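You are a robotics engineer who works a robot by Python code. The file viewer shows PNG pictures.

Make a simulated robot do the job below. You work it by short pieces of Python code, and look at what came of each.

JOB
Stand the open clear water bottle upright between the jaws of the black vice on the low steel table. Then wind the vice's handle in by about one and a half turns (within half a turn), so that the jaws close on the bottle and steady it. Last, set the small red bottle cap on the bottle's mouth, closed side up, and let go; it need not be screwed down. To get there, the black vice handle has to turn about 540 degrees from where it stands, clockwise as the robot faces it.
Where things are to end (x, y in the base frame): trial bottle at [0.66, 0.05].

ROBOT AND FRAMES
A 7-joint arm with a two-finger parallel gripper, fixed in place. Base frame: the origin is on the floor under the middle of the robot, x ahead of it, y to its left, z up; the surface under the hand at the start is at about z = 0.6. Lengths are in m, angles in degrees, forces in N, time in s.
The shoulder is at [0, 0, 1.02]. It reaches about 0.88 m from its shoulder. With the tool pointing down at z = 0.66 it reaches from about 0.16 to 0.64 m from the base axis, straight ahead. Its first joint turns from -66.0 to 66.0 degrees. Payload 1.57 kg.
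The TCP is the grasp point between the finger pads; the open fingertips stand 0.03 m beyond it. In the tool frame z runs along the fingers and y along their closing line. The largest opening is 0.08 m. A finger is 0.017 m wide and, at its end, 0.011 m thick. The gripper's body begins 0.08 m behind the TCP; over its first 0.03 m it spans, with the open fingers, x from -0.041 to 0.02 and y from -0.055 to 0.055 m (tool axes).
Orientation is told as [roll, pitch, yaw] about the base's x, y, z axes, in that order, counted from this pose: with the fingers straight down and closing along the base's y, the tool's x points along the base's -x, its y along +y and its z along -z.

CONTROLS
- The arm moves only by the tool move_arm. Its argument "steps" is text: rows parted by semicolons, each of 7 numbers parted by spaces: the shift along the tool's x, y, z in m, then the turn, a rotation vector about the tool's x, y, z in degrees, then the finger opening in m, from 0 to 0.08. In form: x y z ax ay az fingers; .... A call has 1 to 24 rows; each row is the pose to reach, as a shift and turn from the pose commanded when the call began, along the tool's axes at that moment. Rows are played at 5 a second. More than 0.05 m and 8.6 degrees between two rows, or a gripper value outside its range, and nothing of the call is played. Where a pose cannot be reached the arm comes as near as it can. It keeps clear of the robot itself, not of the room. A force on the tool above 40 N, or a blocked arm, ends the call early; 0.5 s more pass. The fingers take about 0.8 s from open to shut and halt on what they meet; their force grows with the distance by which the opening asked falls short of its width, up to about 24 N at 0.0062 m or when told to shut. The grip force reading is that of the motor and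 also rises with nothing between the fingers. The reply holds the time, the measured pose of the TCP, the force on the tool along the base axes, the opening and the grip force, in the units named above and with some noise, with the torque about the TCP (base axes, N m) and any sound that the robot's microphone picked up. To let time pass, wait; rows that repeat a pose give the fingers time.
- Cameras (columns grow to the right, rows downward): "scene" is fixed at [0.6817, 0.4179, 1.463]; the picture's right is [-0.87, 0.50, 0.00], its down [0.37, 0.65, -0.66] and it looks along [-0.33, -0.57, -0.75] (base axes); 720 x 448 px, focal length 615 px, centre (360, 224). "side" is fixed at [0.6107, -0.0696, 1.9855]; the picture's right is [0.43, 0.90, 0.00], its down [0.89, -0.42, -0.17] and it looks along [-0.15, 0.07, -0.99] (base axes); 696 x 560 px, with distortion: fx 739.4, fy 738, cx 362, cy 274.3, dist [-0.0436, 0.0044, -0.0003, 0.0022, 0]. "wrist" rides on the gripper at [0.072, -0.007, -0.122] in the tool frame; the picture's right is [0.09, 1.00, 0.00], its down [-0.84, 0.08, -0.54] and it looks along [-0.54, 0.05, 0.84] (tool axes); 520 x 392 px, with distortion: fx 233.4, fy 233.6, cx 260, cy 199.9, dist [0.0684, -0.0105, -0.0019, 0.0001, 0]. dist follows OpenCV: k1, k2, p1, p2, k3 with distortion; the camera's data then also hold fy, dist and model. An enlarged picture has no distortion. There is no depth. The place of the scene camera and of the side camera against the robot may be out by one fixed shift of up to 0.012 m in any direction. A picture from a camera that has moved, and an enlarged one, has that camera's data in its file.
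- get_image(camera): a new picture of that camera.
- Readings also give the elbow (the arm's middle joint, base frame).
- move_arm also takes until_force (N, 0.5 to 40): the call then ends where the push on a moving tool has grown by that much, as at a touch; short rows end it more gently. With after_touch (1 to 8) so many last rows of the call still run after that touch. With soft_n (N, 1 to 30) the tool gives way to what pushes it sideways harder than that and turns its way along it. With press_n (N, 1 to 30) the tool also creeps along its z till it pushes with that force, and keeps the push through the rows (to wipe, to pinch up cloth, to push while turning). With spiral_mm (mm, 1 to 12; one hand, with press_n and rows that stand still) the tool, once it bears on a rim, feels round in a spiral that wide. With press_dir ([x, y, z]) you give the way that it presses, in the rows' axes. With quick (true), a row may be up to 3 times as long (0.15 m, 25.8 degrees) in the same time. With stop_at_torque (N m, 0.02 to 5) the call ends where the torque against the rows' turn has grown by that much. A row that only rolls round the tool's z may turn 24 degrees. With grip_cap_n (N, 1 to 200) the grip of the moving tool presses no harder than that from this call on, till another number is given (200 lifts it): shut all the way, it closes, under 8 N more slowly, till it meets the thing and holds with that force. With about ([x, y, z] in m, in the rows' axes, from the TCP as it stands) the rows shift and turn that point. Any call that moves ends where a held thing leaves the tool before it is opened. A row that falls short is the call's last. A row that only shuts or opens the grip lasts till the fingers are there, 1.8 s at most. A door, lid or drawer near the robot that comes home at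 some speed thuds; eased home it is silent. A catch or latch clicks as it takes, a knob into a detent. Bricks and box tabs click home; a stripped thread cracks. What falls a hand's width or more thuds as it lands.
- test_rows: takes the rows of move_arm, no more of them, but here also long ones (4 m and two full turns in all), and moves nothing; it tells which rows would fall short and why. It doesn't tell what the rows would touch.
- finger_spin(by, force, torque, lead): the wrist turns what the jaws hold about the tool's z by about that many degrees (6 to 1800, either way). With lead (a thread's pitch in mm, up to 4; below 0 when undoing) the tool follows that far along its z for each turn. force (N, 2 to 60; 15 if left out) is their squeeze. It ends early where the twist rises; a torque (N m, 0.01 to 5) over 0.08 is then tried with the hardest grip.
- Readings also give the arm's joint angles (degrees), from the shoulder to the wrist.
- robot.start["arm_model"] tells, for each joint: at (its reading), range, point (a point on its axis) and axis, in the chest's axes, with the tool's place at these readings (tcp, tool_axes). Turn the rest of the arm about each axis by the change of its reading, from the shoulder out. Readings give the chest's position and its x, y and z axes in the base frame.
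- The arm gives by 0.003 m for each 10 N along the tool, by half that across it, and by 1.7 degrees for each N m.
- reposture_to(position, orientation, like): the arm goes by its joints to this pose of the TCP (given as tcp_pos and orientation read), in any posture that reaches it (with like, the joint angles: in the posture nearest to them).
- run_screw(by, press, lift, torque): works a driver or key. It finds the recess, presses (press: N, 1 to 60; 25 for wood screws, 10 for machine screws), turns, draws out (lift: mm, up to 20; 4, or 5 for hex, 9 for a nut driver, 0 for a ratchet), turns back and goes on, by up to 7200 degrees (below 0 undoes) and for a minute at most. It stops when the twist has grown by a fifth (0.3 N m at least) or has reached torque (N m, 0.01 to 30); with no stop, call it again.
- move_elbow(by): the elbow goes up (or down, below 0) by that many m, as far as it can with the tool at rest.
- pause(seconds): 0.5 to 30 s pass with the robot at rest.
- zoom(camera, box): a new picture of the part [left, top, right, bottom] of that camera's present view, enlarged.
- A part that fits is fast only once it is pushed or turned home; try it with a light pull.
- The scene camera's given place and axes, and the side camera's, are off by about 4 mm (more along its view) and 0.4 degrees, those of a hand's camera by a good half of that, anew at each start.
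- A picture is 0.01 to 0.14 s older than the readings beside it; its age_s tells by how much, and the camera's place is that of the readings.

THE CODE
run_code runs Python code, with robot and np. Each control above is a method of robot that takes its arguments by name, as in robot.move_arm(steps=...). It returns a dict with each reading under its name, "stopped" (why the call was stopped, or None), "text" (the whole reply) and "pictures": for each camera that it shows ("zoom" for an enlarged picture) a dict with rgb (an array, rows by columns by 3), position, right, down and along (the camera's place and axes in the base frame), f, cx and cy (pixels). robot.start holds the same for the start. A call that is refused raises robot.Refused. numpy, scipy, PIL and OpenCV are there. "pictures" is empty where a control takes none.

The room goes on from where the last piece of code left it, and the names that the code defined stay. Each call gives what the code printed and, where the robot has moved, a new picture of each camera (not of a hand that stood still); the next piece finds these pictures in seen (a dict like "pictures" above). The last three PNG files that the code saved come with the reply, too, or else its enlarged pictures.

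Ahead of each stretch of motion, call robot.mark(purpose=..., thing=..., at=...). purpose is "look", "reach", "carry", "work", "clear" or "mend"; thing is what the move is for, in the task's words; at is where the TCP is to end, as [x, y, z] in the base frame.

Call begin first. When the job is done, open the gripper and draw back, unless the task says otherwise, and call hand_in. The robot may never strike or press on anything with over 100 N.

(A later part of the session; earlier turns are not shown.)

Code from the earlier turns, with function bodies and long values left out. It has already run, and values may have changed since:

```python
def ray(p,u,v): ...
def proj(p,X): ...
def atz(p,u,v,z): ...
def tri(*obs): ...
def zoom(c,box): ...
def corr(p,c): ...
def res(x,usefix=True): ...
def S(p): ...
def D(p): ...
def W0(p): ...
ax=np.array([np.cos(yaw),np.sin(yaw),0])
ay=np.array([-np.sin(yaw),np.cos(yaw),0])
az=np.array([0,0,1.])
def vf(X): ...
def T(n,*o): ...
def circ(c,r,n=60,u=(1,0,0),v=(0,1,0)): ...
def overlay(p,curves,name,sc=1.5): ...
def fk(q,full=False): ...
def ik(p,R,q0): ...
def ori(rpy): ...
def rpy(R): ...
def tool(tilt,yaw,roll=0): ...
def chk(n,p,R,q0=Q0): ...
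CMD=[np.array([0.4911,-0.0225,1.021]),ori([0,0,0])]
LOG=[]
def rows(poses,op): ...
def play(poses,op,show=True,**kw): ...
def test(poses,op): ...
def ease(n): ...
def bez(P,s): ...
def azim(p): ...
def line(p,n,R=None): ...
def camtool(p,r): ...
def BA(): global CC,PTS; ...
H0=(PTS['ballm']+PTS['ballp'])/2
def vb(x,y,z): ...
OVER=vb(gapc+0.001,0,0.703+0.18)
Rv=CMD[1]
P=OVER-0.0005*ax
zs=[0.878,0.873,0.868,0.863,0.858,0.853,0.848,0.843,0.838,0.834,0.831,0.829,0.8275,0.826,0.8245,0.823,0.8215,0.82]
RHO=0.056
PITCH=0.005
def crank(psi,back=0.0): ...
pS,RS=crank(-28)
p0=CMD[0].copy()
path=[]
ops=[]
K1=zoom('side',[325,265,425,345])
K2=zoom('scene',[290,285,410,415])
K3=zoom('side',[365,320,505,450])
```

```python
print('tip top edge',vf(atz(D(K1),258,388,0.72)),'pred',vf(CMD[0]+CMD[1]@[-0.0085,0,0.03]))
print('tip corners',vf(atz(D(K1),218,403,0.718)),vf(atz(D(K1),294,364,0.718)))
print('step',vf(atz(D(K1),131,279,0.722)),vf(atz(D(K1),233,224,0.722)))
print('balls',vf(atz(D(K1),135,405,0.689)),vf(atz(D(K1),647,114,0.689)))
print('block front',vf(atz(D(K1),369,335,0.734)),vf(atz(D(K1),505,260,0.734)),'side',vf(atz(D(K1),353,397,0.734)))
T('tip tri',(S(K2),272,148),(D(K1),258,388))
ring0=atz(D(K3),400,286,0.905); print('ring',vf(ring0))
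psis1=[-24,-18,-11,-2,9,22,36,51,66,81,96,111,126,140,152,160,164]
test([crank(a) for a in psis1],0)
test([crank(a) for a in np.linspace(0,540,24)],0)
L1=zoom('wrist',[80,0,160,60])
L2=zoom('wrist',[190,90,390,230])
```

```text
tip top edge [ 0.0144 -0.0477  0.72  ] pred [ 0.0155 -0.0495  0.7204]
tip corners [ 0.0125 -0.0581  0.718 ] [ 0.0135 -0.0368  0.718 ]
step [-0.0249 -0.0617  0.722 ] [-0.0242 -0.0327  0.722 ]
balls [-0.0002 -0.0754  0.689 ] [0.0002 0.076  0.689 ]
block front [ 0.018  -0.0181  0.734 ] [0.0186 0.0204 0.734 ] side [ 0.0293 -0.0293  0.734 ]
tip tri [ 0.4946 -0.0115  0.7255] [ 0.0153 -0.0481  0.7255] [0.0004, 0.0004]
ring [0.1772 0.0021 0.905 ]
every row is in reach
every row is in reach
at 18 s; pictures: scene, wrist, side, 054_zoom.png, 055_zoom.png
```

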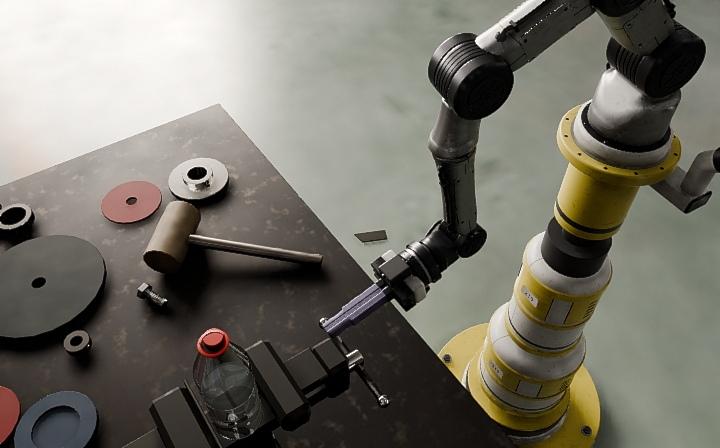

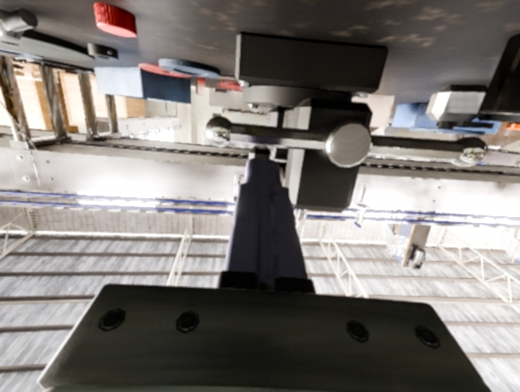

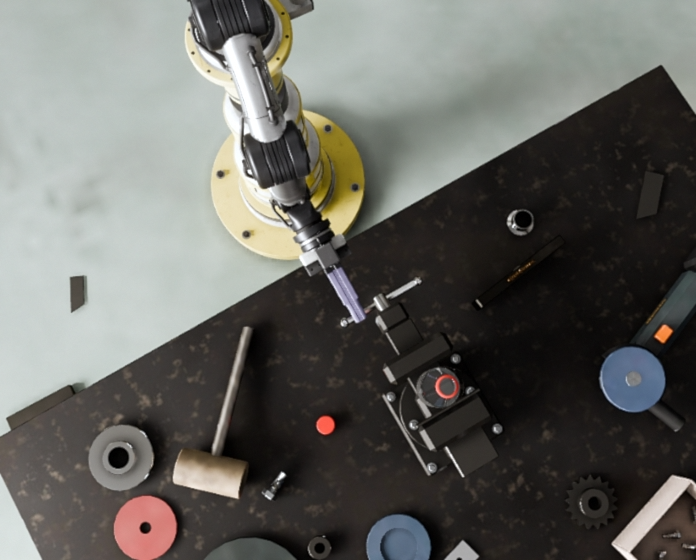

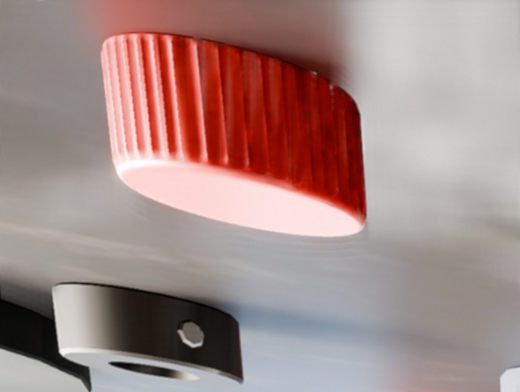

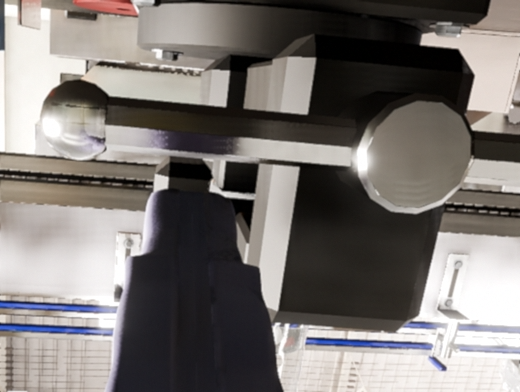

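```python
robot.mark(purpose='work',thing='black vice handle',at=[float(x) for x in crank(524)[0]])
r=play([crank(a) for a in psis1],0.0)
M1=zoom('side',[325,265,425,345])
M2=zoom('scene',[290,285,410,415])
M3=zoom('side',[365,320,505,450])
```

```text
clock: 22.1 | tcp_pos: [0.4598, 0.0881, 0.6785] | orientation: [-0.5, -69.1, 4.8] | contact_force: [0.1, 0.6, -1.4] | moment: [-0.02, -0.01, -0.01] | opening: 0.0 | grasp_force: 8.5 | joint angles: [-16.0, 45.5, 68.3, 76.7, 11.0, -79.3, 2.0] | elbow: [0.2778, 0.0774, 1.0496] | joints allow a turn about the tool's z of: [170.0, -170.0] |  || STOP: None | cmd [0.4612 0.0882 0.6783] [ -0.    -68.968   4.4  ] []
at 22 s; pictures: scene, wrist, side, 058_zoom.png, 059_zoom.png, 060_zoom.png
```

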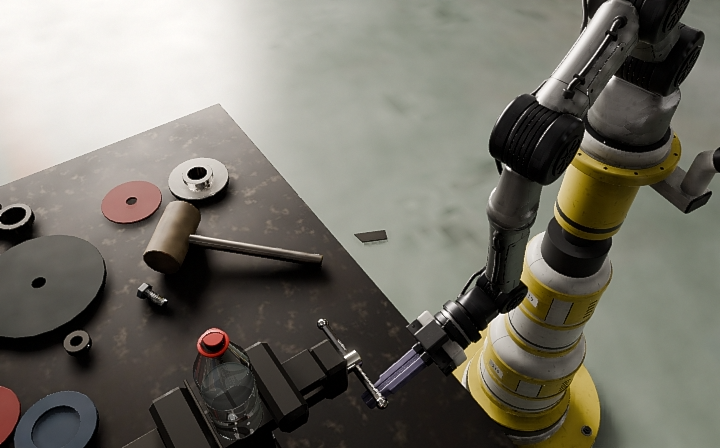

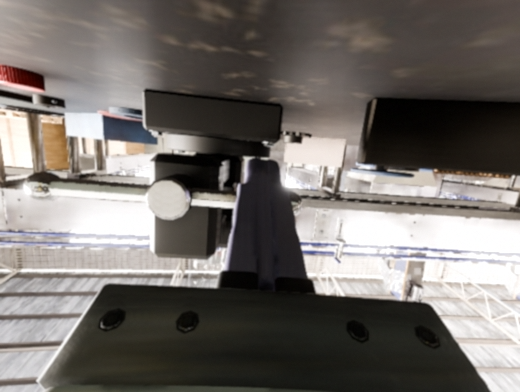

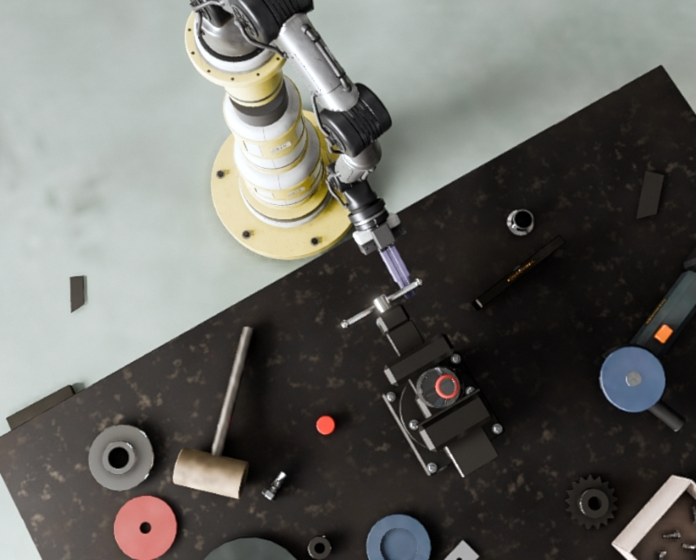

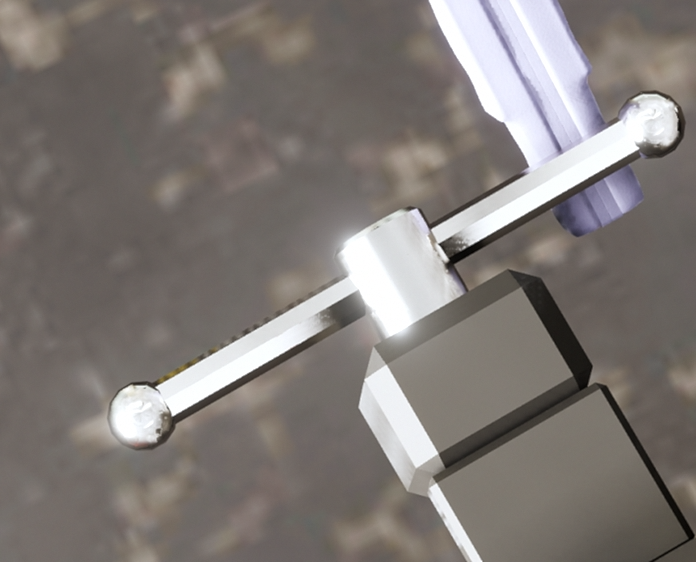

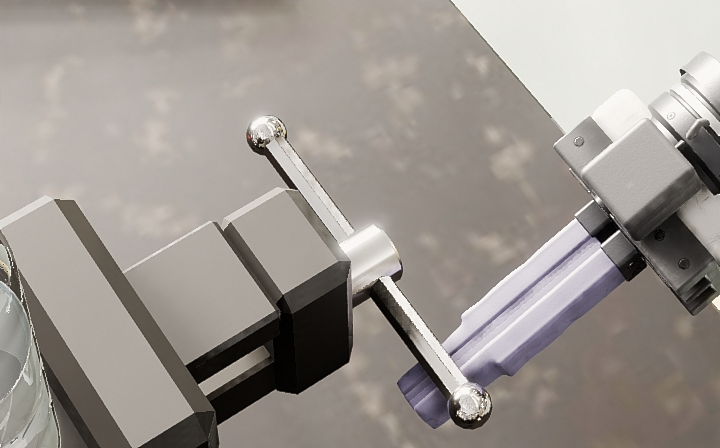

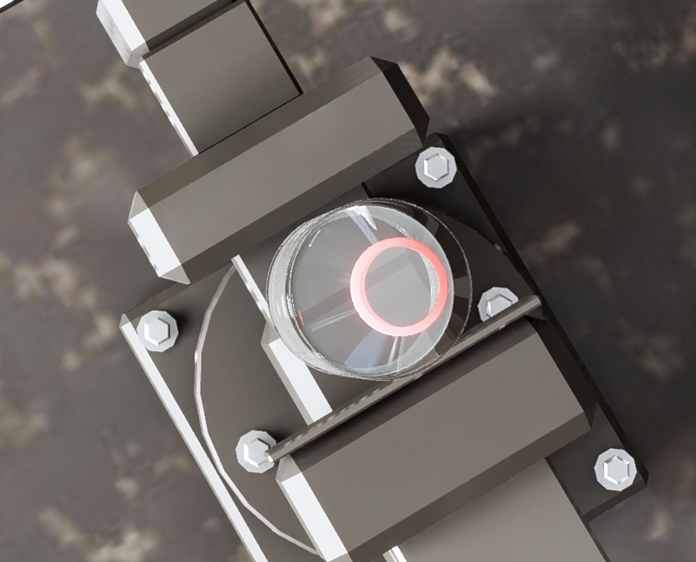

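```python
print('balls',vf(atz(D(M1),141,415.5,0.689)),vf(atz(D(M1),652.5,124.5,0.689)))
PITCH=0.006
psis2=[169,179,192]+list(range(207,418,15))+[428,434]
r=play([crank(a) for a in psis2],0.0)
N1=zoom('wrist',[150,100,390,300])
N2=zoom('scene',[160,285,410,448])
N3=zoom('side',[365,320,505,450])
```

```text
balls [ 0.0028 -0.0754  0.689 ] [0.0033 0.0758 0.689 ]
clock: 26.5 | tcp_pos: [0.4721, 0.0195, 0.6423] | orientation: [0.2, -61.3, 4.2] | contact_force: [0.5, -0.1, -0.9] | moment: [0.0, 0.0, -0.02] | opening: 0.0 | grasp_force: 8.9 | joint angles: [-0.9, 49.6, 64.3, 75.7, -3.2, -70.9, -0.5] | elbow: [0.2968, 0.0055, 1.0399] | joints allow a turn about the tool's z of: [170.0, -170.0] |  || STOP: None | cmd [0.4724 0.0196 0.6415] [ -0.     -61.4261   4.4   ] []
at 27 s; pictures: scene, wrist, side, 063_zoom.png, 064_zoom.png, 065_zoom.png
```

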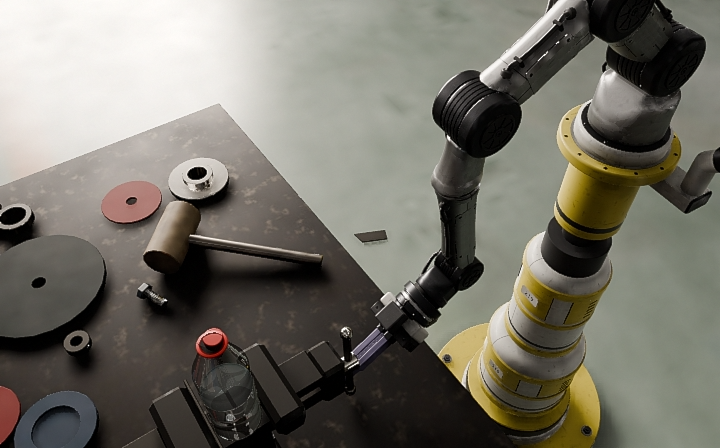

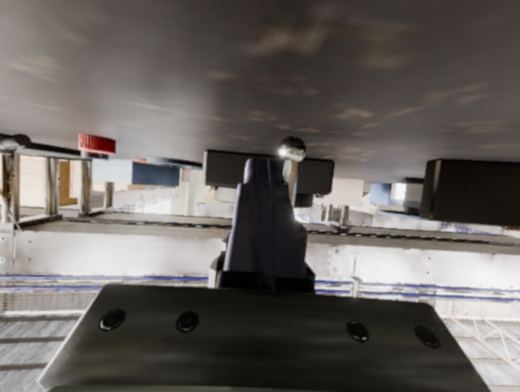

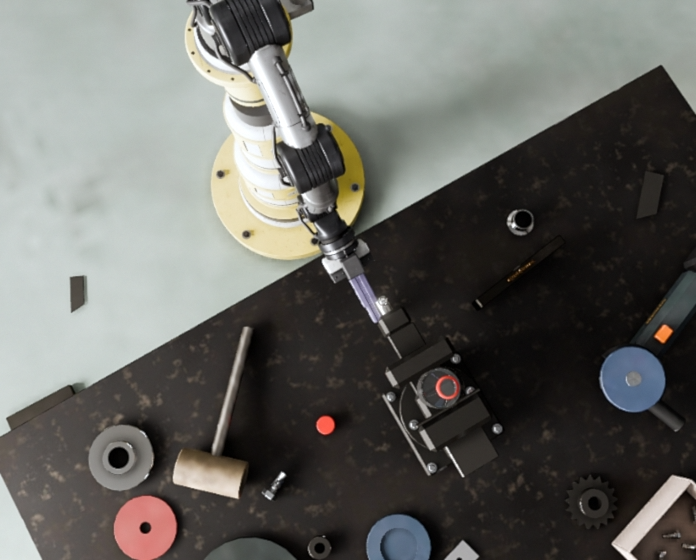

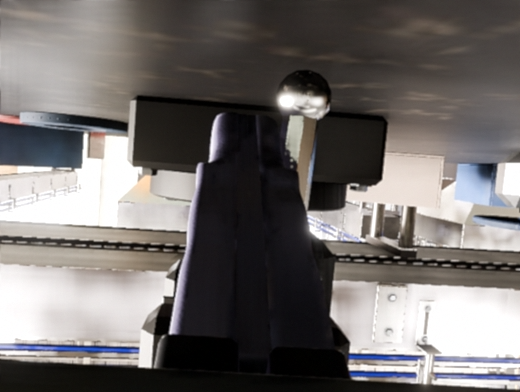

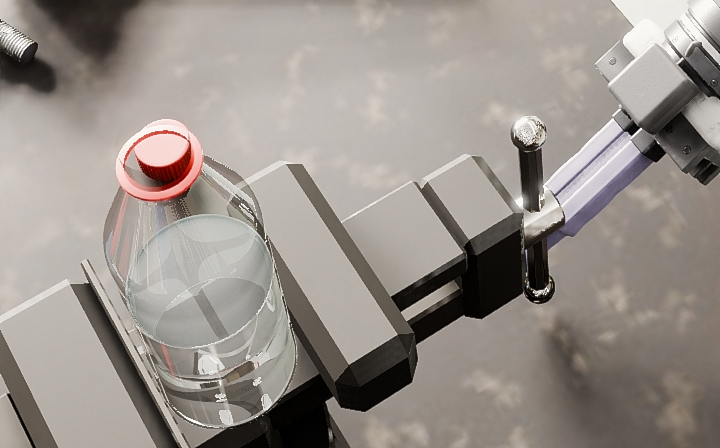

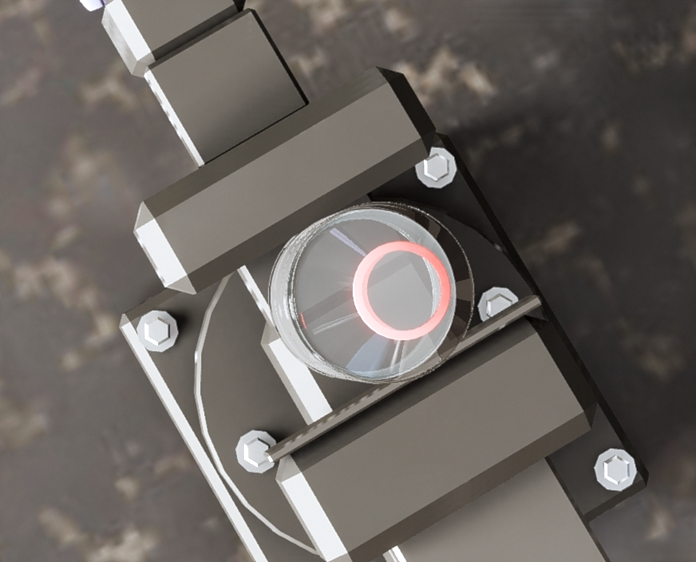

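```python
N4=zoom('wrist',[65,115,135,170])
psis3=list(np.linspace(434,529,20)[1:])
r=play([crank(a) for a in psis3],0.0,until_force=2.5)
def psi_now(r):
    p=np.array(r['tcp_pos']); aa=np.arange(380,640,0.5); e=[np.linalg.norm(crank(a)[0]-p) for a in aa]; return aa[int(np.argmin(e))],min(e)
print(psi_now(r))
O2=zoom('scene',[160,285,410,448])
O3=zoom('side',[365,320,505,450])
```

```text
clock: 31.1 | tcp_pos: [0.4673, 0.0901, 0.6798] | orientation: [0.0, -69.3, 4.5] | contact_force: [0.6, 0.1, -0.4] | moment: [-0.01, 0.0, 0.0] | opening: 0.0 | grasp_force: 8.4 | joint angles: [-15.6, 46.1, 66.7, 76.8, 10.6, -78.8, 1.9] | elbow: [0.2835, 0.0782, 1.0522] | joints allow a turn about the tool's z of: [170.0, -170.0] |  || STOP: stopped in row 19: the force on the tool changed by as much as was asked; the commanded pose now lies on the row's line, as far along as the tool got | cmd [0.4673 0.0901 0.6798] [  0.  -69.3   4.5] ["stopped in row 19: the force on the tool changed by as much as was asked; the commanded pose now lies on the row's line, as far along as the tool got"]
(np.float64(526.0), np.float64(0.0010474289975670118))
at 31 s; pictures: scene, wrist, side, 067_zoom.png, 069_zoom.png, 070_zoom.png
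```

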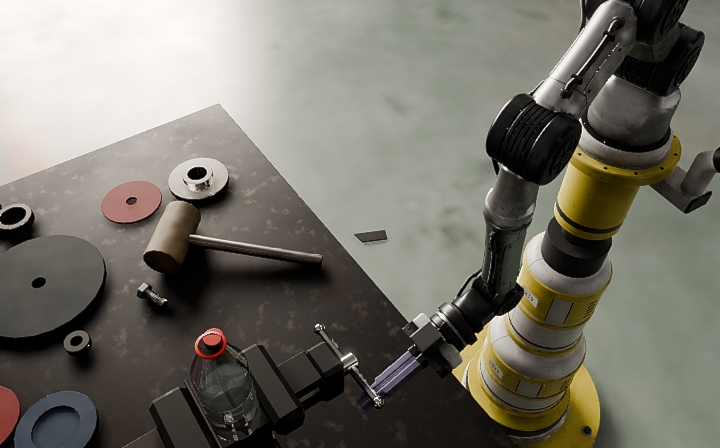

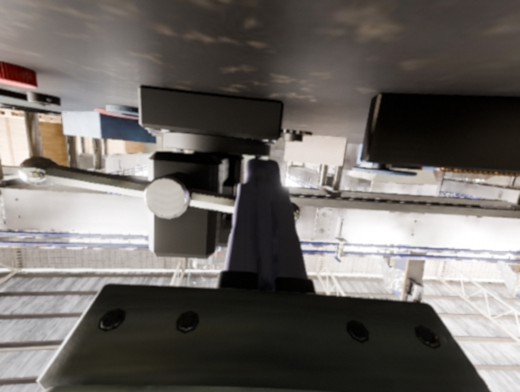

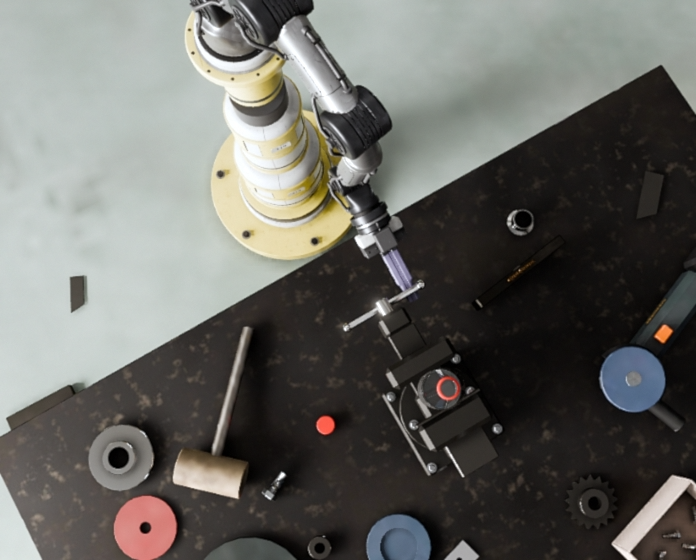

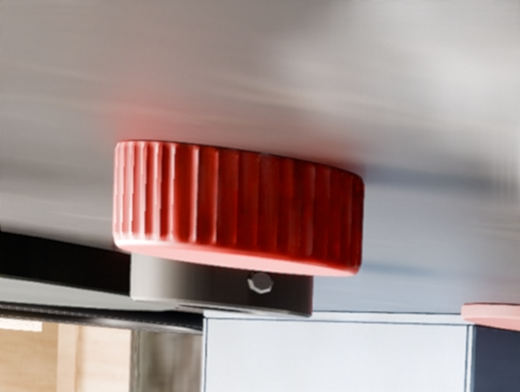

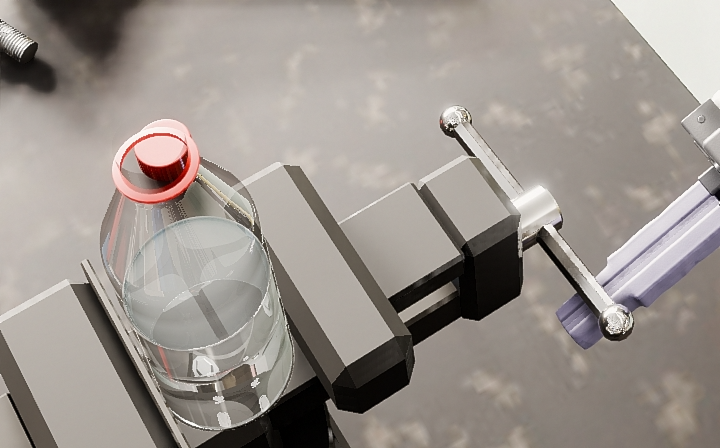

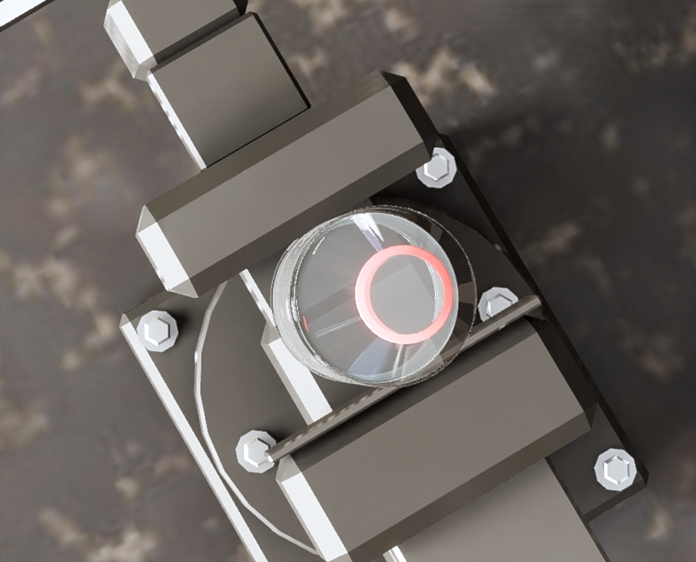

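```python
CMD[0],CMD[1]=crank(526)
bp=T('ball +y',(S(O2),616,322),(D(seen['side']),421.5,285)); bm=T('ball -y',(S(O2),455.5,121.5),(D(seen['side']),346.5,327.5))
print('bar angle',540+np.degrees(np.arctan2(bp[2]-bm[2],0.151)))
capc=PTS['cap'].copy()
cv=[circ([capc[0],capc[1],0.6136],0.0163),circ([capc[0],capc[1],0.5995],0.0163)]
overlay(L1,cv,'o1.png');overlay(N4,cv,'o2.png')
def handpts(op):
    P=[]
    for z in np.linspace(-0.08,0.03,12):
        for s in(-1,1):
            for x in(-0.011,0.011):
                for y in(op/2,op/2+0.015): P.append([x,s*y,z])
    for x in np.linspace(-0.045,0.04,4):
        for y in np.linspace(-0.057,0.057,6):
            for z in(-0.08,-0.11,-0.15,-0.2): P.append([x,y,z])
    for x,z in[(0.06,-0.13),(0.085,-0.112),(0.103,-0.14),(0.075,-0.158)]:
        for y in(-0.024,0.01): P.append([x,y,z])
    return np.array(P)
def clear(p,R,op):
    X=p+handpts(op)@R.T; V=np.array([vf(x) for x in X]); out={}
    def box(lo,hi): return np.linalg.norm(np.maximum(0,np.maximum(np.array(lo)-V,V-np.array(hi))),axis=1).min()
    out['bar']=box([0.002,-0.084,0.676],[0.016,0.084,0.703]); out['hub']=box([-0.004,-0.013,0.676],[0.03,0.013,0.702])
    out['slide']=box([0.026,-0.03,0.66],[0.33,0.03,0.745]); out['jaws']=box([0.105,-0.062,0.6],[0.27,0.062,0.77]); out['base']=box([0.135,-0.085,0.6],[0.315,0.085,0.67])
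    out['bottle']=box([0.148,-0.032,0.72],[0.212,0.035,0.925]); out['table']=V[:,2].min()-0.6
    return {k:round(float(v),3) for k,v in out.items()}
RC=tool(20,azim(capc)); TIPC=np.array([capc[0],capc[1],0.6045])+0.0018*np.array([np.cos(np.radians(azim(capc))),np.sin(np.radians(azim(capc))),0])
GC=TIPC-0.03*RC[:,2]; PREC=GC-0.045*RC[:,2]
p0=CMD[0].copy(); t0=72-11*np.sin(np.radians(526))
def sm(s,a,b): u=np.clip((s-a)/(b-a),0,1); return u*u*(3-2*u)
path=[];ops=[];q=np.array(r['joint angles'])
for s in ease(22):
    p=bez([p0,p0-0.075*ax+[0,0,-0.008],p0-0.085*ax+[0,-0.02,0.05],[0.37,-0.10,0.80],[0.52,-0.135,0.80],PREC-0.06*RC[:,2],PREC],s)
    w=sm(s,0.1,0.55); R=tool(t0+(20-t0)*sm(s,0.2,1.0),4.4*(1-w)+azim(p)*w)
    path.append((p,R)); ops.append(0.0 if s<0.6 else 0.055); q,e=ik(p,R,q)
    print(p,ops[-1],np.round(q),clear(p,R,ops[-1]))
test(path,ops)
```

```text
ball +y [0.48   0.112  0.7009] [0.0105 0.0761 0.7009] [0.0001, 0.0001]
ball -y [ 0.4899 -0.04    0.6786] [ 0.0084 -0.0761  0.6786] [0.0004, 0.0004]
bar angle 548.3808690684933
[0.4654 0.089  0.6799] 0.0 [-16.  46.  67.  77.  11. -79.   2.] {'bar': 0.0, 'hub': 0.026, 'slide': 0.009, 'jaws': 0.079, 'base': 0.109, 'bottle': 0.129, 'table': 0.033}
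[0.459  0.0883 0.6795] 0.0 [-16.  46.  68.  77.  11. -80.   2.] {'bar': 0.0, 'hub': 0.026, 'slide': 0.011, 'jaws': 0.085, 'base': 0.116, 'bottle': 0.135, 'table': 0.033}
[0.4493 0.0869 0.6799] 0.0 [-16.  45.  69.  78.  11. -82.   3.] {'bar': 0.0, 'hub': 0.025, 'slide': 0.018, 'jaws': 0.095, 'base': 0.126, 'bottle': 0.144, 'table': 0.033}
[0.4376 0.0839 0.682 ] 0.0 [-16.  45.  70.  80.  11. -83.   3.] {'bar': 0.004, 'hub': 0.023, 'slide': 0.029, 'jaws': 0.107, 'base': 0.137, 'bottle': 0.155, 'table': 0.035}
[0.4256 0.0781 0.687 ] 0.0 [-16.  43.  72.  82.  11. -85.   3.] {'bar': 0.016, 'hub': 0.021, 'slide': 0.041, 'jaws': 0.119, 'base': 0.15, 'bottle': 0.166, 'table': 0.04}
[0.4148 0.068  0.6955] 0.0 [-14.  41.  73.  84.   8. -87.   3.] {'bar': 0.028, 'hub': 0.024, 'slide': 0.052, 'jaws': 0.131, 'base': 0.163, 'bottle': 0.176, 'table': 0.048}
[0.407  0.0523 0.7074] 0.0 [-10.  38.  74.  87.   4. -89.   2.] {'bar': 0.037, 'hub': 0.031, 'slide': 0.061, 'jaws': 0.14, 'base': 0.174, 'bottle': 0.183, 'table': 0.061}
[0.4039 0.0308 0.7219] 0.0 [ -4.  34.  74.  92.  -0. -87.  -0.] {'bar': 0.045, 'hub': 0.04, 'slide': 0.066, 'jaws': 0.145, 'base': 0.182, 'bottle': 0.188, 'table': 0.08}
[0.4072 0.0042 0.7372] 0.0 [  1.  30.  71.  97.  -3. -82.  -1.] {'bar': 0.051, 'hub': 0.045, 'slide': 0.064, 'jaws': 0.143, 'base': 0.185, 'bottle': 0.186, 'table': 0.105}
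[ 0.4178 -0.0251  0.7511] 0.0 [  5.  25.  66. 101.  -2. -72.  -1.] {'bar': 0.048, 'hub': 0.053, 'slide': 0.057, 'jaws': 0.134, 'base': 0.181, 'bottle': 0.178, 'table': 0.126}
[ 0.4359 -0.0544  0.7614] 0.0 [  7.  23.  60. 102.  -1. -59.  -0.] {'bar': 0.043, 'hub': 0.074, 'slide': 0.062, 'jaws': 0.12, 'base': 0.17, 'bottle': 0.168, 'table': 0.135}
[ 0.46   -0.0808  0.7663] 0.0 [ 10.  23.  53. 100.   0. -44.  -0.] {'bar': 0.041, 'hub': 0.097, 'slide': 0.08, 'jaws': 0.107, 'base': 0.154, 'bottle': 0.159, 'table': 0.138}
[ 0.4878 -0.1024  0.765 ] 0.055 [ 12.  27.  47.  95.   0. -29.  -0.] {'bar': 0.037, 'hub': 0.094, 'slide': 0.069, 'jaws': 0.078, 'base': 0.125, 'bottle': 0.13, 'table': 0.135}
[ 0.5163 -0.1184  0.7579] 0.055 [ 13.  32.  41.  88.   0. -16.  -0.] {'bar': 0.053, 'hub': 0.11, 'slide': 0.083, 'jaws': 0.073, 'base': 0.105, 'bottle': 0.123, 'table': 0.127}
[ 0.5426 -0.1291  0.7461] 0.055 [13. 38. 36. 81.  0. -5. -0.] {'bar': 0.07, 'hub': 0.122, 'slide': 0.084, 'jaws': 0.075, 'base': 0.088, 'bottle': 0.113, 'table': 0.115}
[ 0.5644 -0.1357  0.7316] 0.055 [14. 44. 32. 74. -0.  4.  0.] {'bar': 0.083, 'hub': 0.122, 'slide': 0.082, 'jaws': 0.075, 'base': 0.075, 'bottle': 0.105, 'table': 0.1}
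[ 0.581  -0.1395  0.7164] 0.055 [13. 50. 29. 68. -0. 10.  0.] {'bar': 0.08, 'hub': 0.12, 'slide': 0.083, 'jaws': 0.066, 'base': 0.066, 'bottle': 0.104, 'table': 0.084}
[ 0.5924 -0.1416  0.7022] 0.055 [13. 54. 26. 64. -0. 14.  0.] {'bar': 0.077, 'hub': 0.118, 'slide': 0.083, 'jaws': 0.061, 'base': 0.063, 'bottle': 0.103, 'table': 0.07}
[ 0.5996 -0.1428  0.6905] 0.055 [13. 58. 25. 61. -0. 16.  0.] {'bar': 0.075, 'hub': 0.117, 'slide': 0.083, 'jaws': 0.061, 'base': 0.063, 'bottle': 0.103, 'table': 0.059}
[ 0.6038 -0.1436  0.6819] 0.055 [13. 60. 24. 59. -0. 17.  0.] {'bar': 0.073, 'hub': 0.116, 'slide': 0.084, 'jaws': 0.061, 'base': 0.063, 'bottle': 0.102, 'table': 0.05}
[ 0.6059 -0.144   0.6767] 0.055 [13. 61. 24. 58. -0. 17.  0.] {'bar': 0.073, 'hub': 0.116, 'slide': 0.084, 'jaws': 0.061, 'base': 0.062, 'bottle': 0.102, 'table': 0.045}
[ 0.6065 -0.1441  0.675 ] 0.055 [13. 61. 24. 58. -0. 17.  0.] {'bar': 0.072, 'hub': 0.116, 'slide': 0.084, 'jaws': 0.061, 'base': 0.062, 'bottle': 0.102, 'table': 0.043}
every row is in reach
at 31 s; pictures: scene, wrist, side, o1.png, o2.png
```

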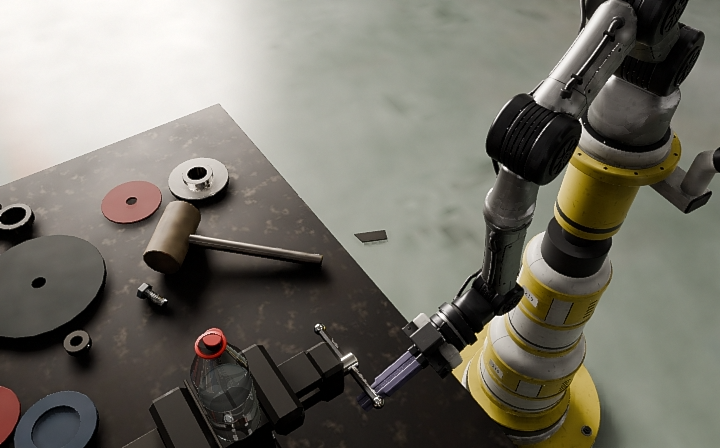

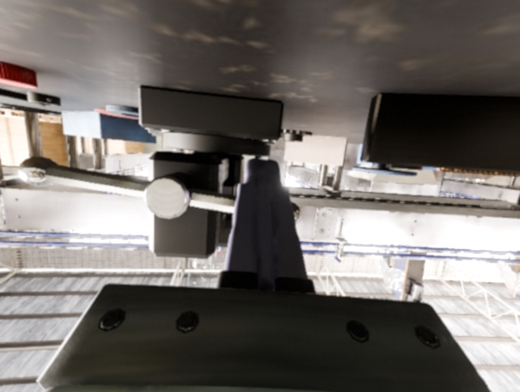

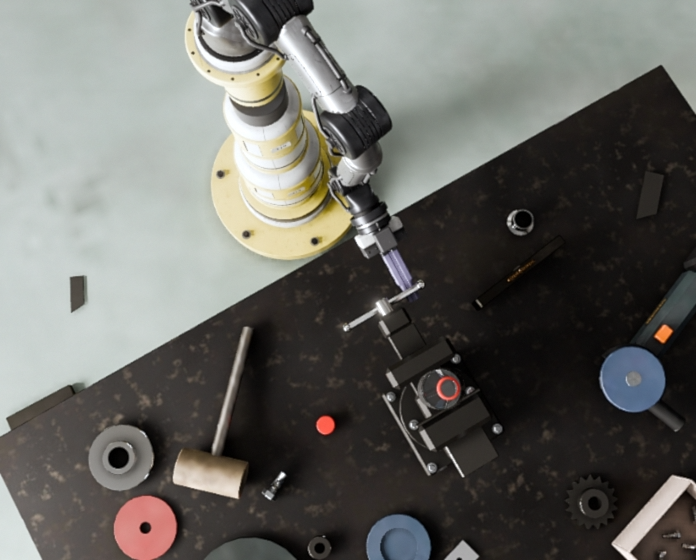

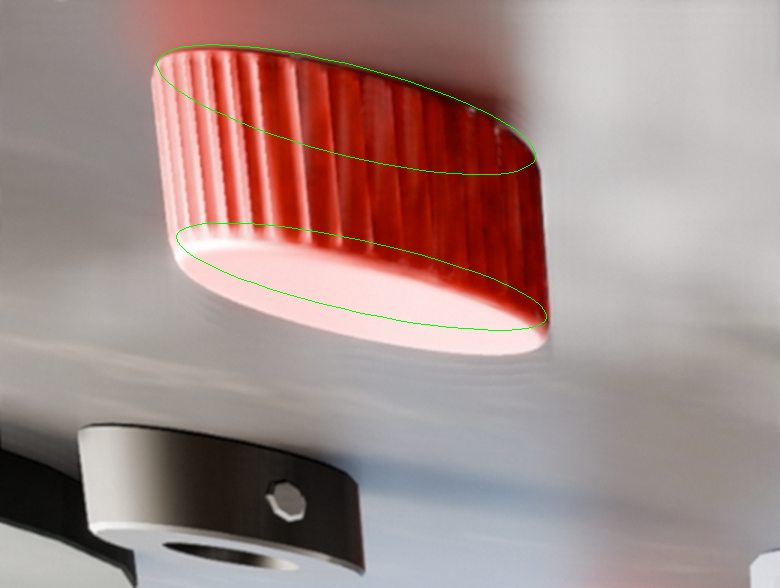

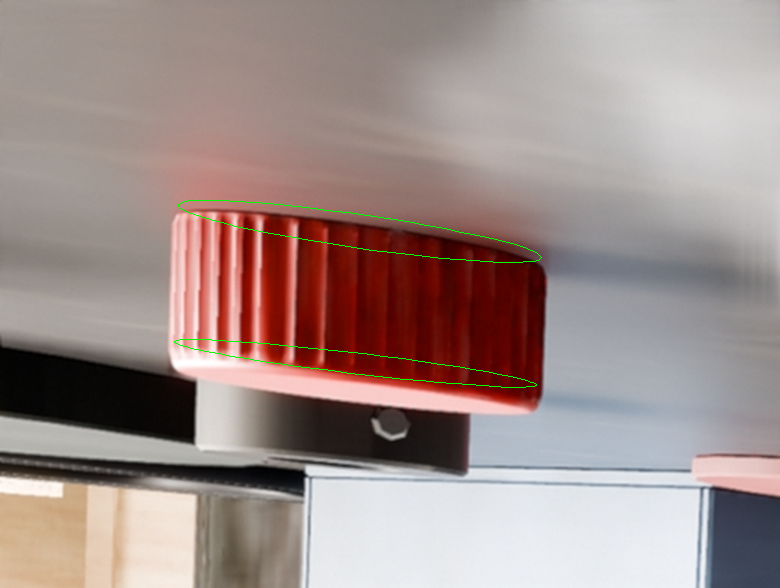

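```python
robot.mark(purpose='reach',thing='small red bottle cap',at=[float(x) for x in GC])
r=play(path,ops)
rPre=r
Q1=zoom('wrist',[190,70,330,200])
Q2=zoom('side',[280,370,380,460])
Q3=zoom('scene',[170,290,260,370])
```

```text
clock: 35.7 | tcp_pos: [0.6064, -0.1428, 0.6742] | orientation: [0.0, -20.2, -13.5] | contact_force: [0.7, 1.2, -0.1] | moment: [0.01, 0.03, 0.04] | opening: 0.0546 | grasp_force: 0.0 | joint angles: [13.3, 61.7, 23.3, 57.8, -0.2, 17.2, 0.4] | elbow: [0.3411, -0.0805, 1.0939] | joints allow a turn about the tool's z of: [170.0, -170.0] |  || STOP: None | cmd [ 0.6065 -0.1441  0.675 ] [  0.     -20.     -13.3689] []
at 36 s; pictures: scene, wrist, side, 075_zoom.png, 076_zoom.png, 077_zoom.png
```

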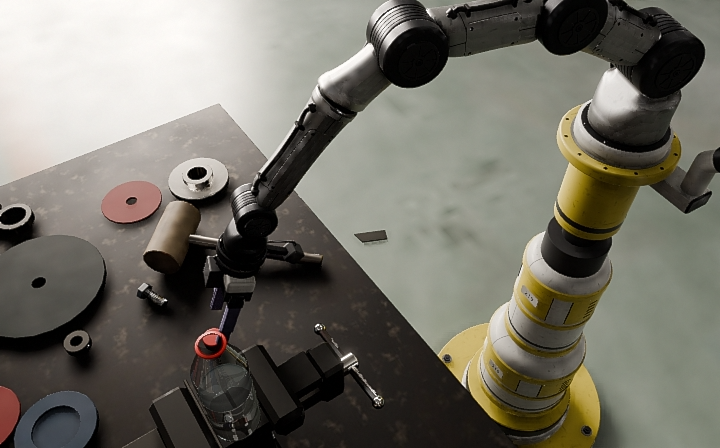

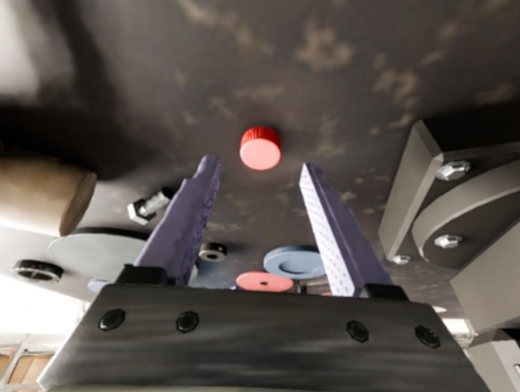

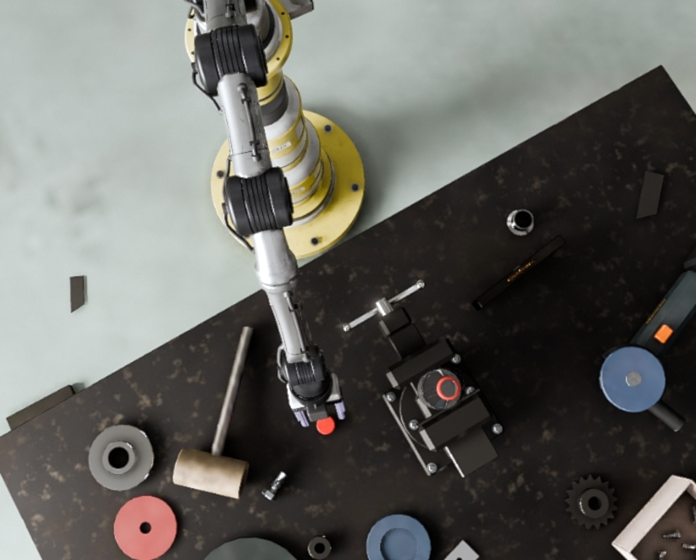

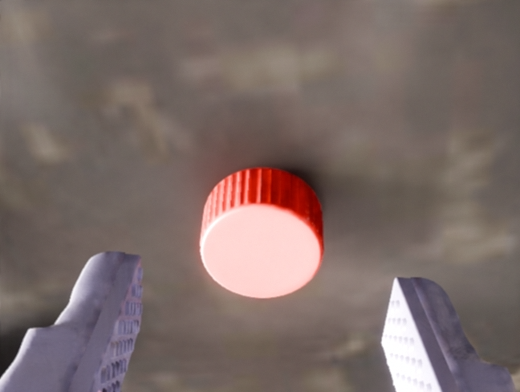

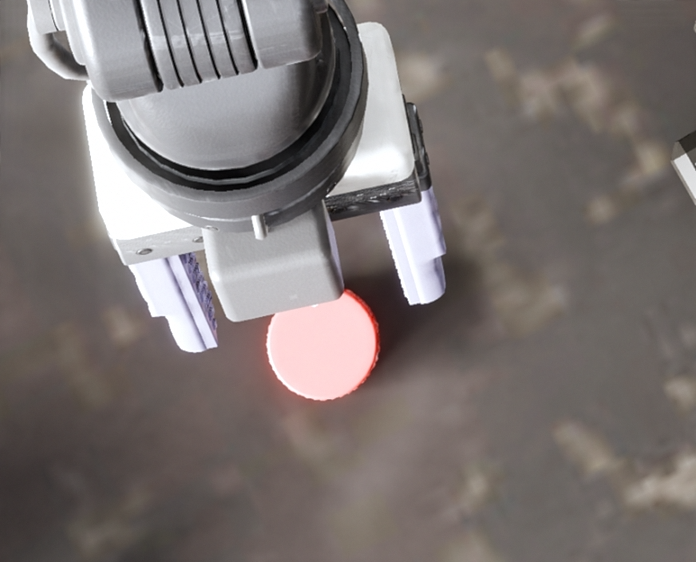

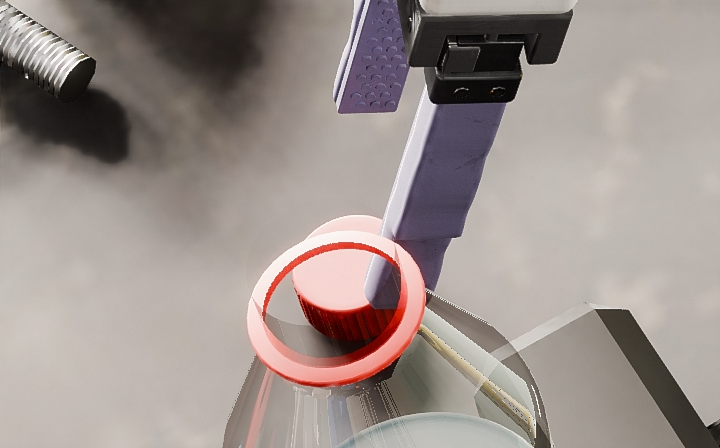

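```python
print('cap wrist',atz(Q1,260,251.5,0.616),'side',atz(D(Q2),322,344,0.616))
Rm=ori(r['orientation']); pm=np.array(r['tcp_pos'])
def tf(X): return Rm.T@(np.array(X)-pm)
X,e=tri((S(Q3),338,113),(D(Q2),216,346)); print('far corner -y',tf(X),e)
X,e=tri((S(Q3),397,111),(Q1,141,255)); print('near corner -y',tf(X),e)
def at_tool_y(p,u,v,y):
    o,d=ray(p,u,v); o=tf(o); d=Rm.T@d; return o+d*(y-o[1])/d[1]
print(at_tool_y(S(Q3),338,113,-0.0273),at_tool_y(S(Q3),397,111,-0.0273))
print(proj(Q1,[pm+Rm@[0.0085,-0.0273,0.03],pm+Rm@[0.0085,0.0273,0.03]]))
print(proj(D(Q2),[pm+Rm@[-0.0085,-0.0273,0.03],pm+Rm@[-0.0085,0.0273,0.03]]))
print(camtool(Q1,r))
for rr in LOG:
    if rr['pictures'] and 'wrist' in rr['pictures']: print(camtool(rr['pictures']['wrist'],rr))
```

```text
cap wrist [ 0.629  -0.1479  0.616 ] side [ 0.6301 -0.1498  0.616 ]
far corner -y [-0.0075 -0.0297  0.032 ] [0.0001, 0.0001]
near corner -y [ 0.0085 -0.0272  0.0286] [0.0001, 0.0001]
[-0.0083 -0.0273  0.0287] [ 0.0084 -0.0273  0.0285]
[[140.8443 252.9254]
 [382.2562 273.523 ]]
[[223.6502 345.2909]
 [408.9059 305.4975]]
(array([ 0.0714, -0.0062, -0.1218]), array([0.0903, 0.9959, 0.0004]), array([-0.5375,  0.0482,  0.8419]))
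at 36 s; pictures: none, as the robot has not moved
```

```python
GC2=GC+np.array([-0.0004,0.0,0.0003])
r=play(line(GC2,6),[0.055,0.055,0.05,0.046,0.046,0.046])
r=play([(GC2,RC)],0.0,grip_cap_n=12)
rG=r
R1_=zoom('wrist',[210,115,320,205])
R2_=zoom('side',[280,380,380,470])
R3_=zoom('scene',[170,290,260,370])
```

```text
clock: 37.2 | tcp_pos: [0.62, -0.1472, 0.6318] | orientation: [-0.1, -20.0, -13.6] | contact_force: [-0.3, -0.7, -1.0] | moment: [-0.02, -0.04, 0.01] | opening: 0.0458 | grasp_force: 0.0 | joint angles: [13.4, 70.5, 20.7, 50.3, -0.1, 18.6, 0.2] | elbow: [0.3506, -0.0841, 1.0504] | joints allow a turn about the tool's z of: [170.0, -170.0] |  || STOP: None | cmd [ 0.6211 -0.1477  0.633 ] [  0.     -20.     -13.3689] []
clock: 38.4 | tcp_pos: [0.6201, -0.1472, 0.6319] | orientation: [-0.1, -20.0, -13.6] | contact_force: [0.4, 0.1, 0.3] | mean force: [0.26, 0.15, -0.04] | moment: [0.01, -0.03, 0.01] | opening: 0.0316 | grasp_force: 11.2 | joint angles: [13.4, 70.4, 20.7, 50.3, -0.1, 18.5, 0.2] | elbow: [0.3511, -0.0825, 1.0494] | joints allow a turn about the tool's z of: [170.0, -170.0] |  || STOP: None | cmd [ 0.6211 -0.1477  0.633 ] [  0.     -20.     -13.3689] []
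at 38 s; pictures: scene, wrist, side, 081_zoom.png, 082_zoom.png, 083_zoom.png
```

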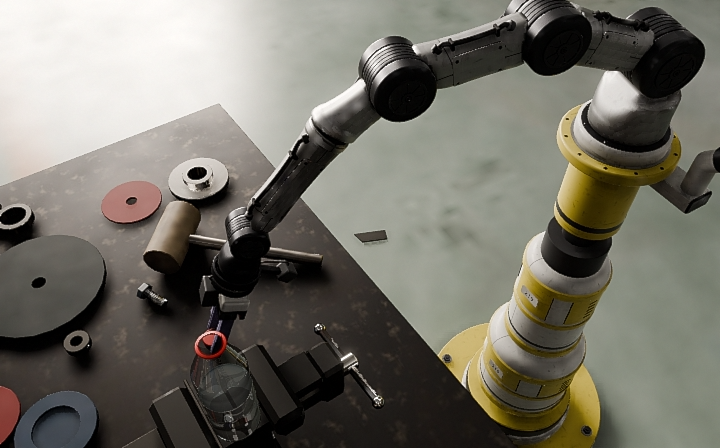

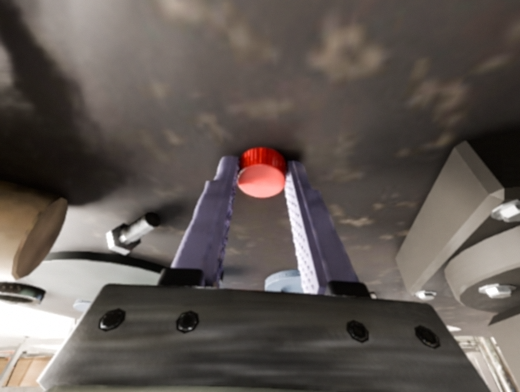

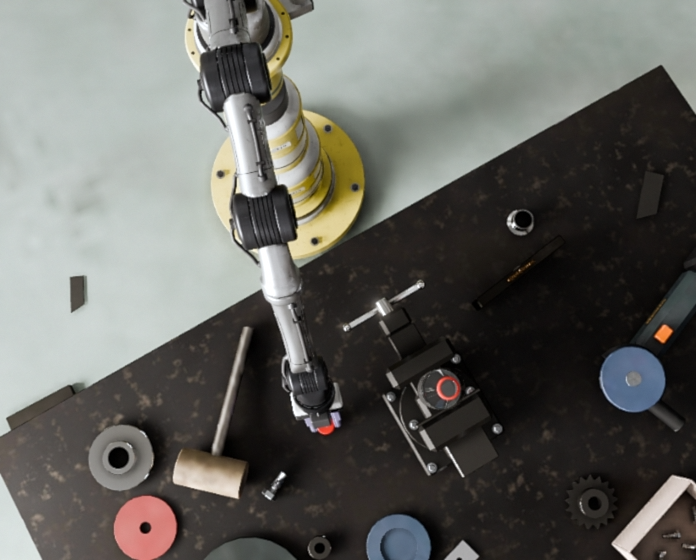

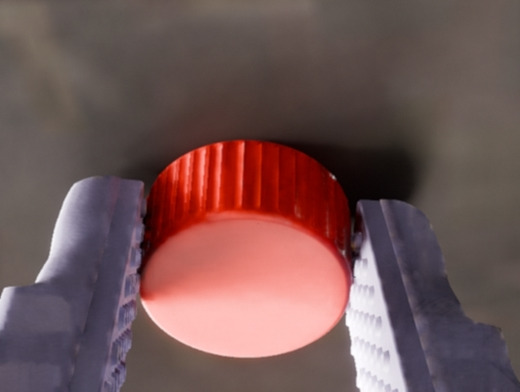

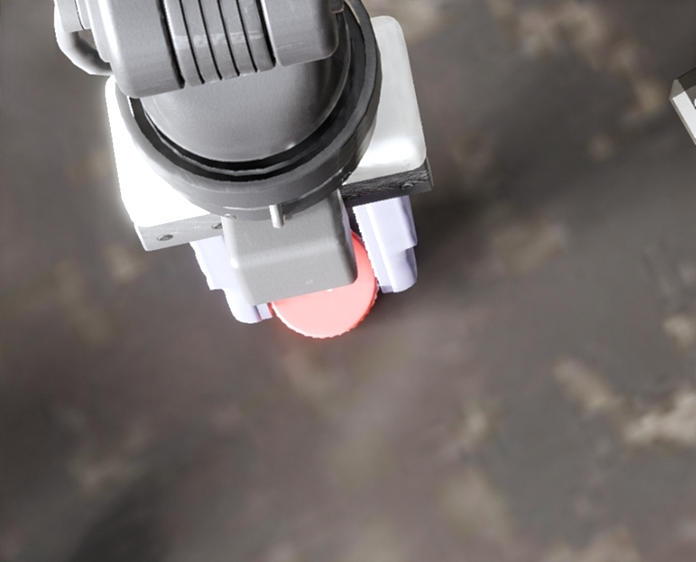

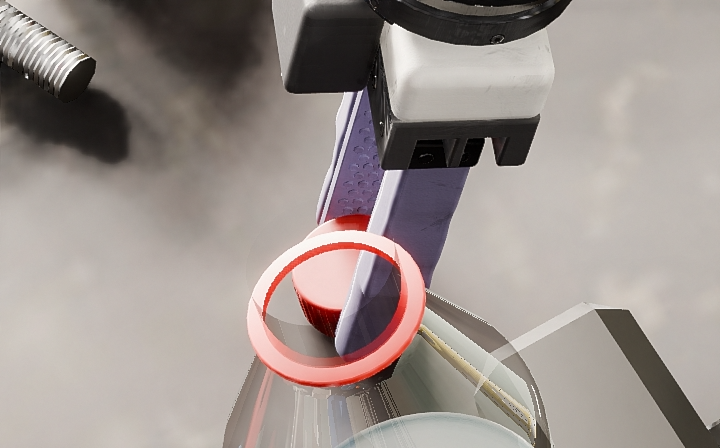

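```python
ring=T('ring',(S(R3_),336,308),(D(O3),404.5,293.5))
Rm=ori(rG['orientation']); pm=np.array(rG['tcp_pos'])
print('cap wrist',atz(R1_,245,286,0.616))
CAPB=tf([0.6296,-0.1495,0.600]); print(CAPB)
CAPB[1]=0
neck=np.array([ring[0],ring[1]-0.001,0.921])
RN=tool(20,azim(neck)); HOV=neck+[0,0,0.010]-RN@CAPB; print(HOV)
p0=CMD[0].copy(); path=[]; q=np.array(rG['joint angles'])
for s in ease(19):
    p=bez([p0,p0+[0,0,0.17],p0+[0,0.02,0.40],HOV+[0,-0.01,0.06],HOV],s)
    R=tool(20,azim(p)); path.append((p,R)); q,e=ik(p,R,q)
    print(p,np.round(q),clear(p,R,0.032))
test(path,0.0)
```

```text
ring [0.6544 0.0514 0.9065] [0.1796 0.002  0.9065] [0.0005, 0.0005]
cap wrist [ 0.6311 -0.1481  0.616 ]
[0.0017 0.0001 0.0333]
[0.6446 0.0496 0.9629]
[ 0.6211 -0.1477  0.6376] [13. 70. 21. 51. -0. 19.  0.] {'bar': 0.064, 'hub': 0.116, 'slide': 0.085, 'jaws': 0.061, 'base': 0.062, 'bottle': 0.102, 'table': 0.006}
[ 0.6211 -0.1476  0.6517] [13. 68. 21. 52. -0. 19.  0.] {'bar': 0.069, 'hub': 0.12, 'slide': 0.086, 'jaws': 0.06, 'base': 0.072, 'bottle': 0.102, 'table': 0.02}
[ 0.6211 -0.1472  0.675 ] [13. 64. 21. 54. -0. 20.  0.] {'bar': 0.08, 'hub': 0.125, 'slide': 0.088, 'jaws': 0.06, 'base': 0.076, 'bottle': 0.102, 'table': 0.043}
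[ 0.6212 -0.1458  0.7073] [13. 60. 21. 57. -0. 22.  0.] {'bar': 0.102, 'hub': 0.137, 'slide': 0.091, 'jaws': 0.059, 'base': 0.078, 'bottle': 0.101, 'table': 0.075}
[ 0.6214 -0.1427  0.7474] [13. 55. 21. 60. -0. 24.  0.] {'bar': 0.131, 'hub': 0.158, 'slide': 0.106, 'jaws': 0.068, 'base': 0.087, 'bottle': 0.098, 'table': 0.115}
[ 0.622  -0.1368  0.7928] [12. 51. 20. 62. -0. 28.  0.] {'bar': 0.155, 'hub': 0.189, 'slide': 0.124, 'jaws': 0.09, 'base': 0.114, 'bottle': 0.092, 'table': 0.161}
[ 0.623  -0.1268  0.8404] [12. 46. 18. 63. -0. 32.  0.] {'bar': 0.175, 'hub': 0.203, 'slide': 0.13, 'jaws': 0.09, 'base': 0.15, 'bottle': 0.083, 'table': 0.208}
[ 0.6247 -0.112   0.8862] [10. 43. 16. 64. -0. 37.  0.] {'bar': 0.204, 'hub': 0.223, 'slide': 0.147, 'jaws': 0.107, 'base': 0.189, 'bottle': 0.077, 'table': 0.254}
[ 0.627  -0.0924  0.9265] [ 8. 41. 14. 63. -0. 42.  0.] {'bar': 0.234, 'hub': 0.245, 'slide': 0.169, 'jaws': 0.133, 'base': 0.226, 'bottle': 0.075, 'table': 0.295}
[ 0.63   -0.0689  0.9583] [ 6. 40. 12. 62. -0. 47.  0.] {'bar': 0.26, 'hub': 0.265, 'slide': 0.19, 'jaws': 0.158, 'base': 0.256, 'bottle': 0.053, 'table': 0.326}
[ 0.6332 -0.0431  0.9799] [ 4. 39. 10. 60. -0. 50.  0.] {'bar': 0.279, 'hub': 0.28, 'slide': 0.205, 'jaws': 0.178, 'base': 0.278, 'bottle': 0.036, 'table': 0.348}
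[ 0.6365 -0.0177  0.9915] [ 2. 40.  9. 59. -0. 52.  0.] {'bar': 0.291, 'hub': 0.289, 'slide': 0.215, 'jaws': 0.19, 'base': 0.29, 'bottle': 0.035, 'table': 0.36}
[0.6394 0.0052 0.9943] [-0. 40.  9. 58. -0. 53.  0.] {'bar': 0.296, 'hub': 0.292, 'slide': 0.217, 'jaws': 0.192, 'base': 0.292, 'bottle': 0.037, 'table': 0.362}
[0.6417 0.0234 0.991 ] [-2. 41.  9. 57. -0. 53.  0.] {'bar': 0.295, 'hub': 0.29, 'slide': 0.214, 'jaws': 0.189, 'base': 0.289, 'bottle': 0.034, 'table': 0.359}
[0.6433 0.0363 0.984 ] [-3. 42.  9. 57. -0. 52.  0.] {'bar': 0.291, 'hub': 0.285, 'slide': 0.207, 'jaws': 0.182, 'base': 0.282, 'bottle': 0.027, 'table': 0.352}
[0.6442 0.044  0.9761] [-4. 42.  9. 57. -0. 51.  0.] {'bar': 0.285, 'hub': 0.279, 'slide': 0.199, 'jaws': 0.174, 'base': 0.274, 'bottle': 0.019, 'table': 0.344}
[0.6445 0.0479 0.9692] [-4. 42. 10. 58. -0. 50.  0.] {'bar': 0.28, 'hub': 0.273, 'slide': 0.192, 'jaws': 0.167, 'base': 0.267, 'bottle': 0.012, 'table': 0.337}
[0.6446 0.0493 0.9645] [-4. 42. 10. 58. -0. 50.  0.] {'bar': 0.276, 'hub': 0.27, 'slide': 0.188, 'jaws': 0.163, 'base': 0.263, 'bottle': 0.008, 'table': 0.333}
[0.6446 0.0496 0.9629] [-4. 42. 10. 58. -0. 49.  0.] {'bar': 0.275, 'hub': 0.268, 'slide': 0.186, 'jaws': 0.161, 'base': 0.261, 'bottle': 0.006, 'table': 0.331}
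every row is in reach
at 38 s; pictures: scene, wrist, side
```

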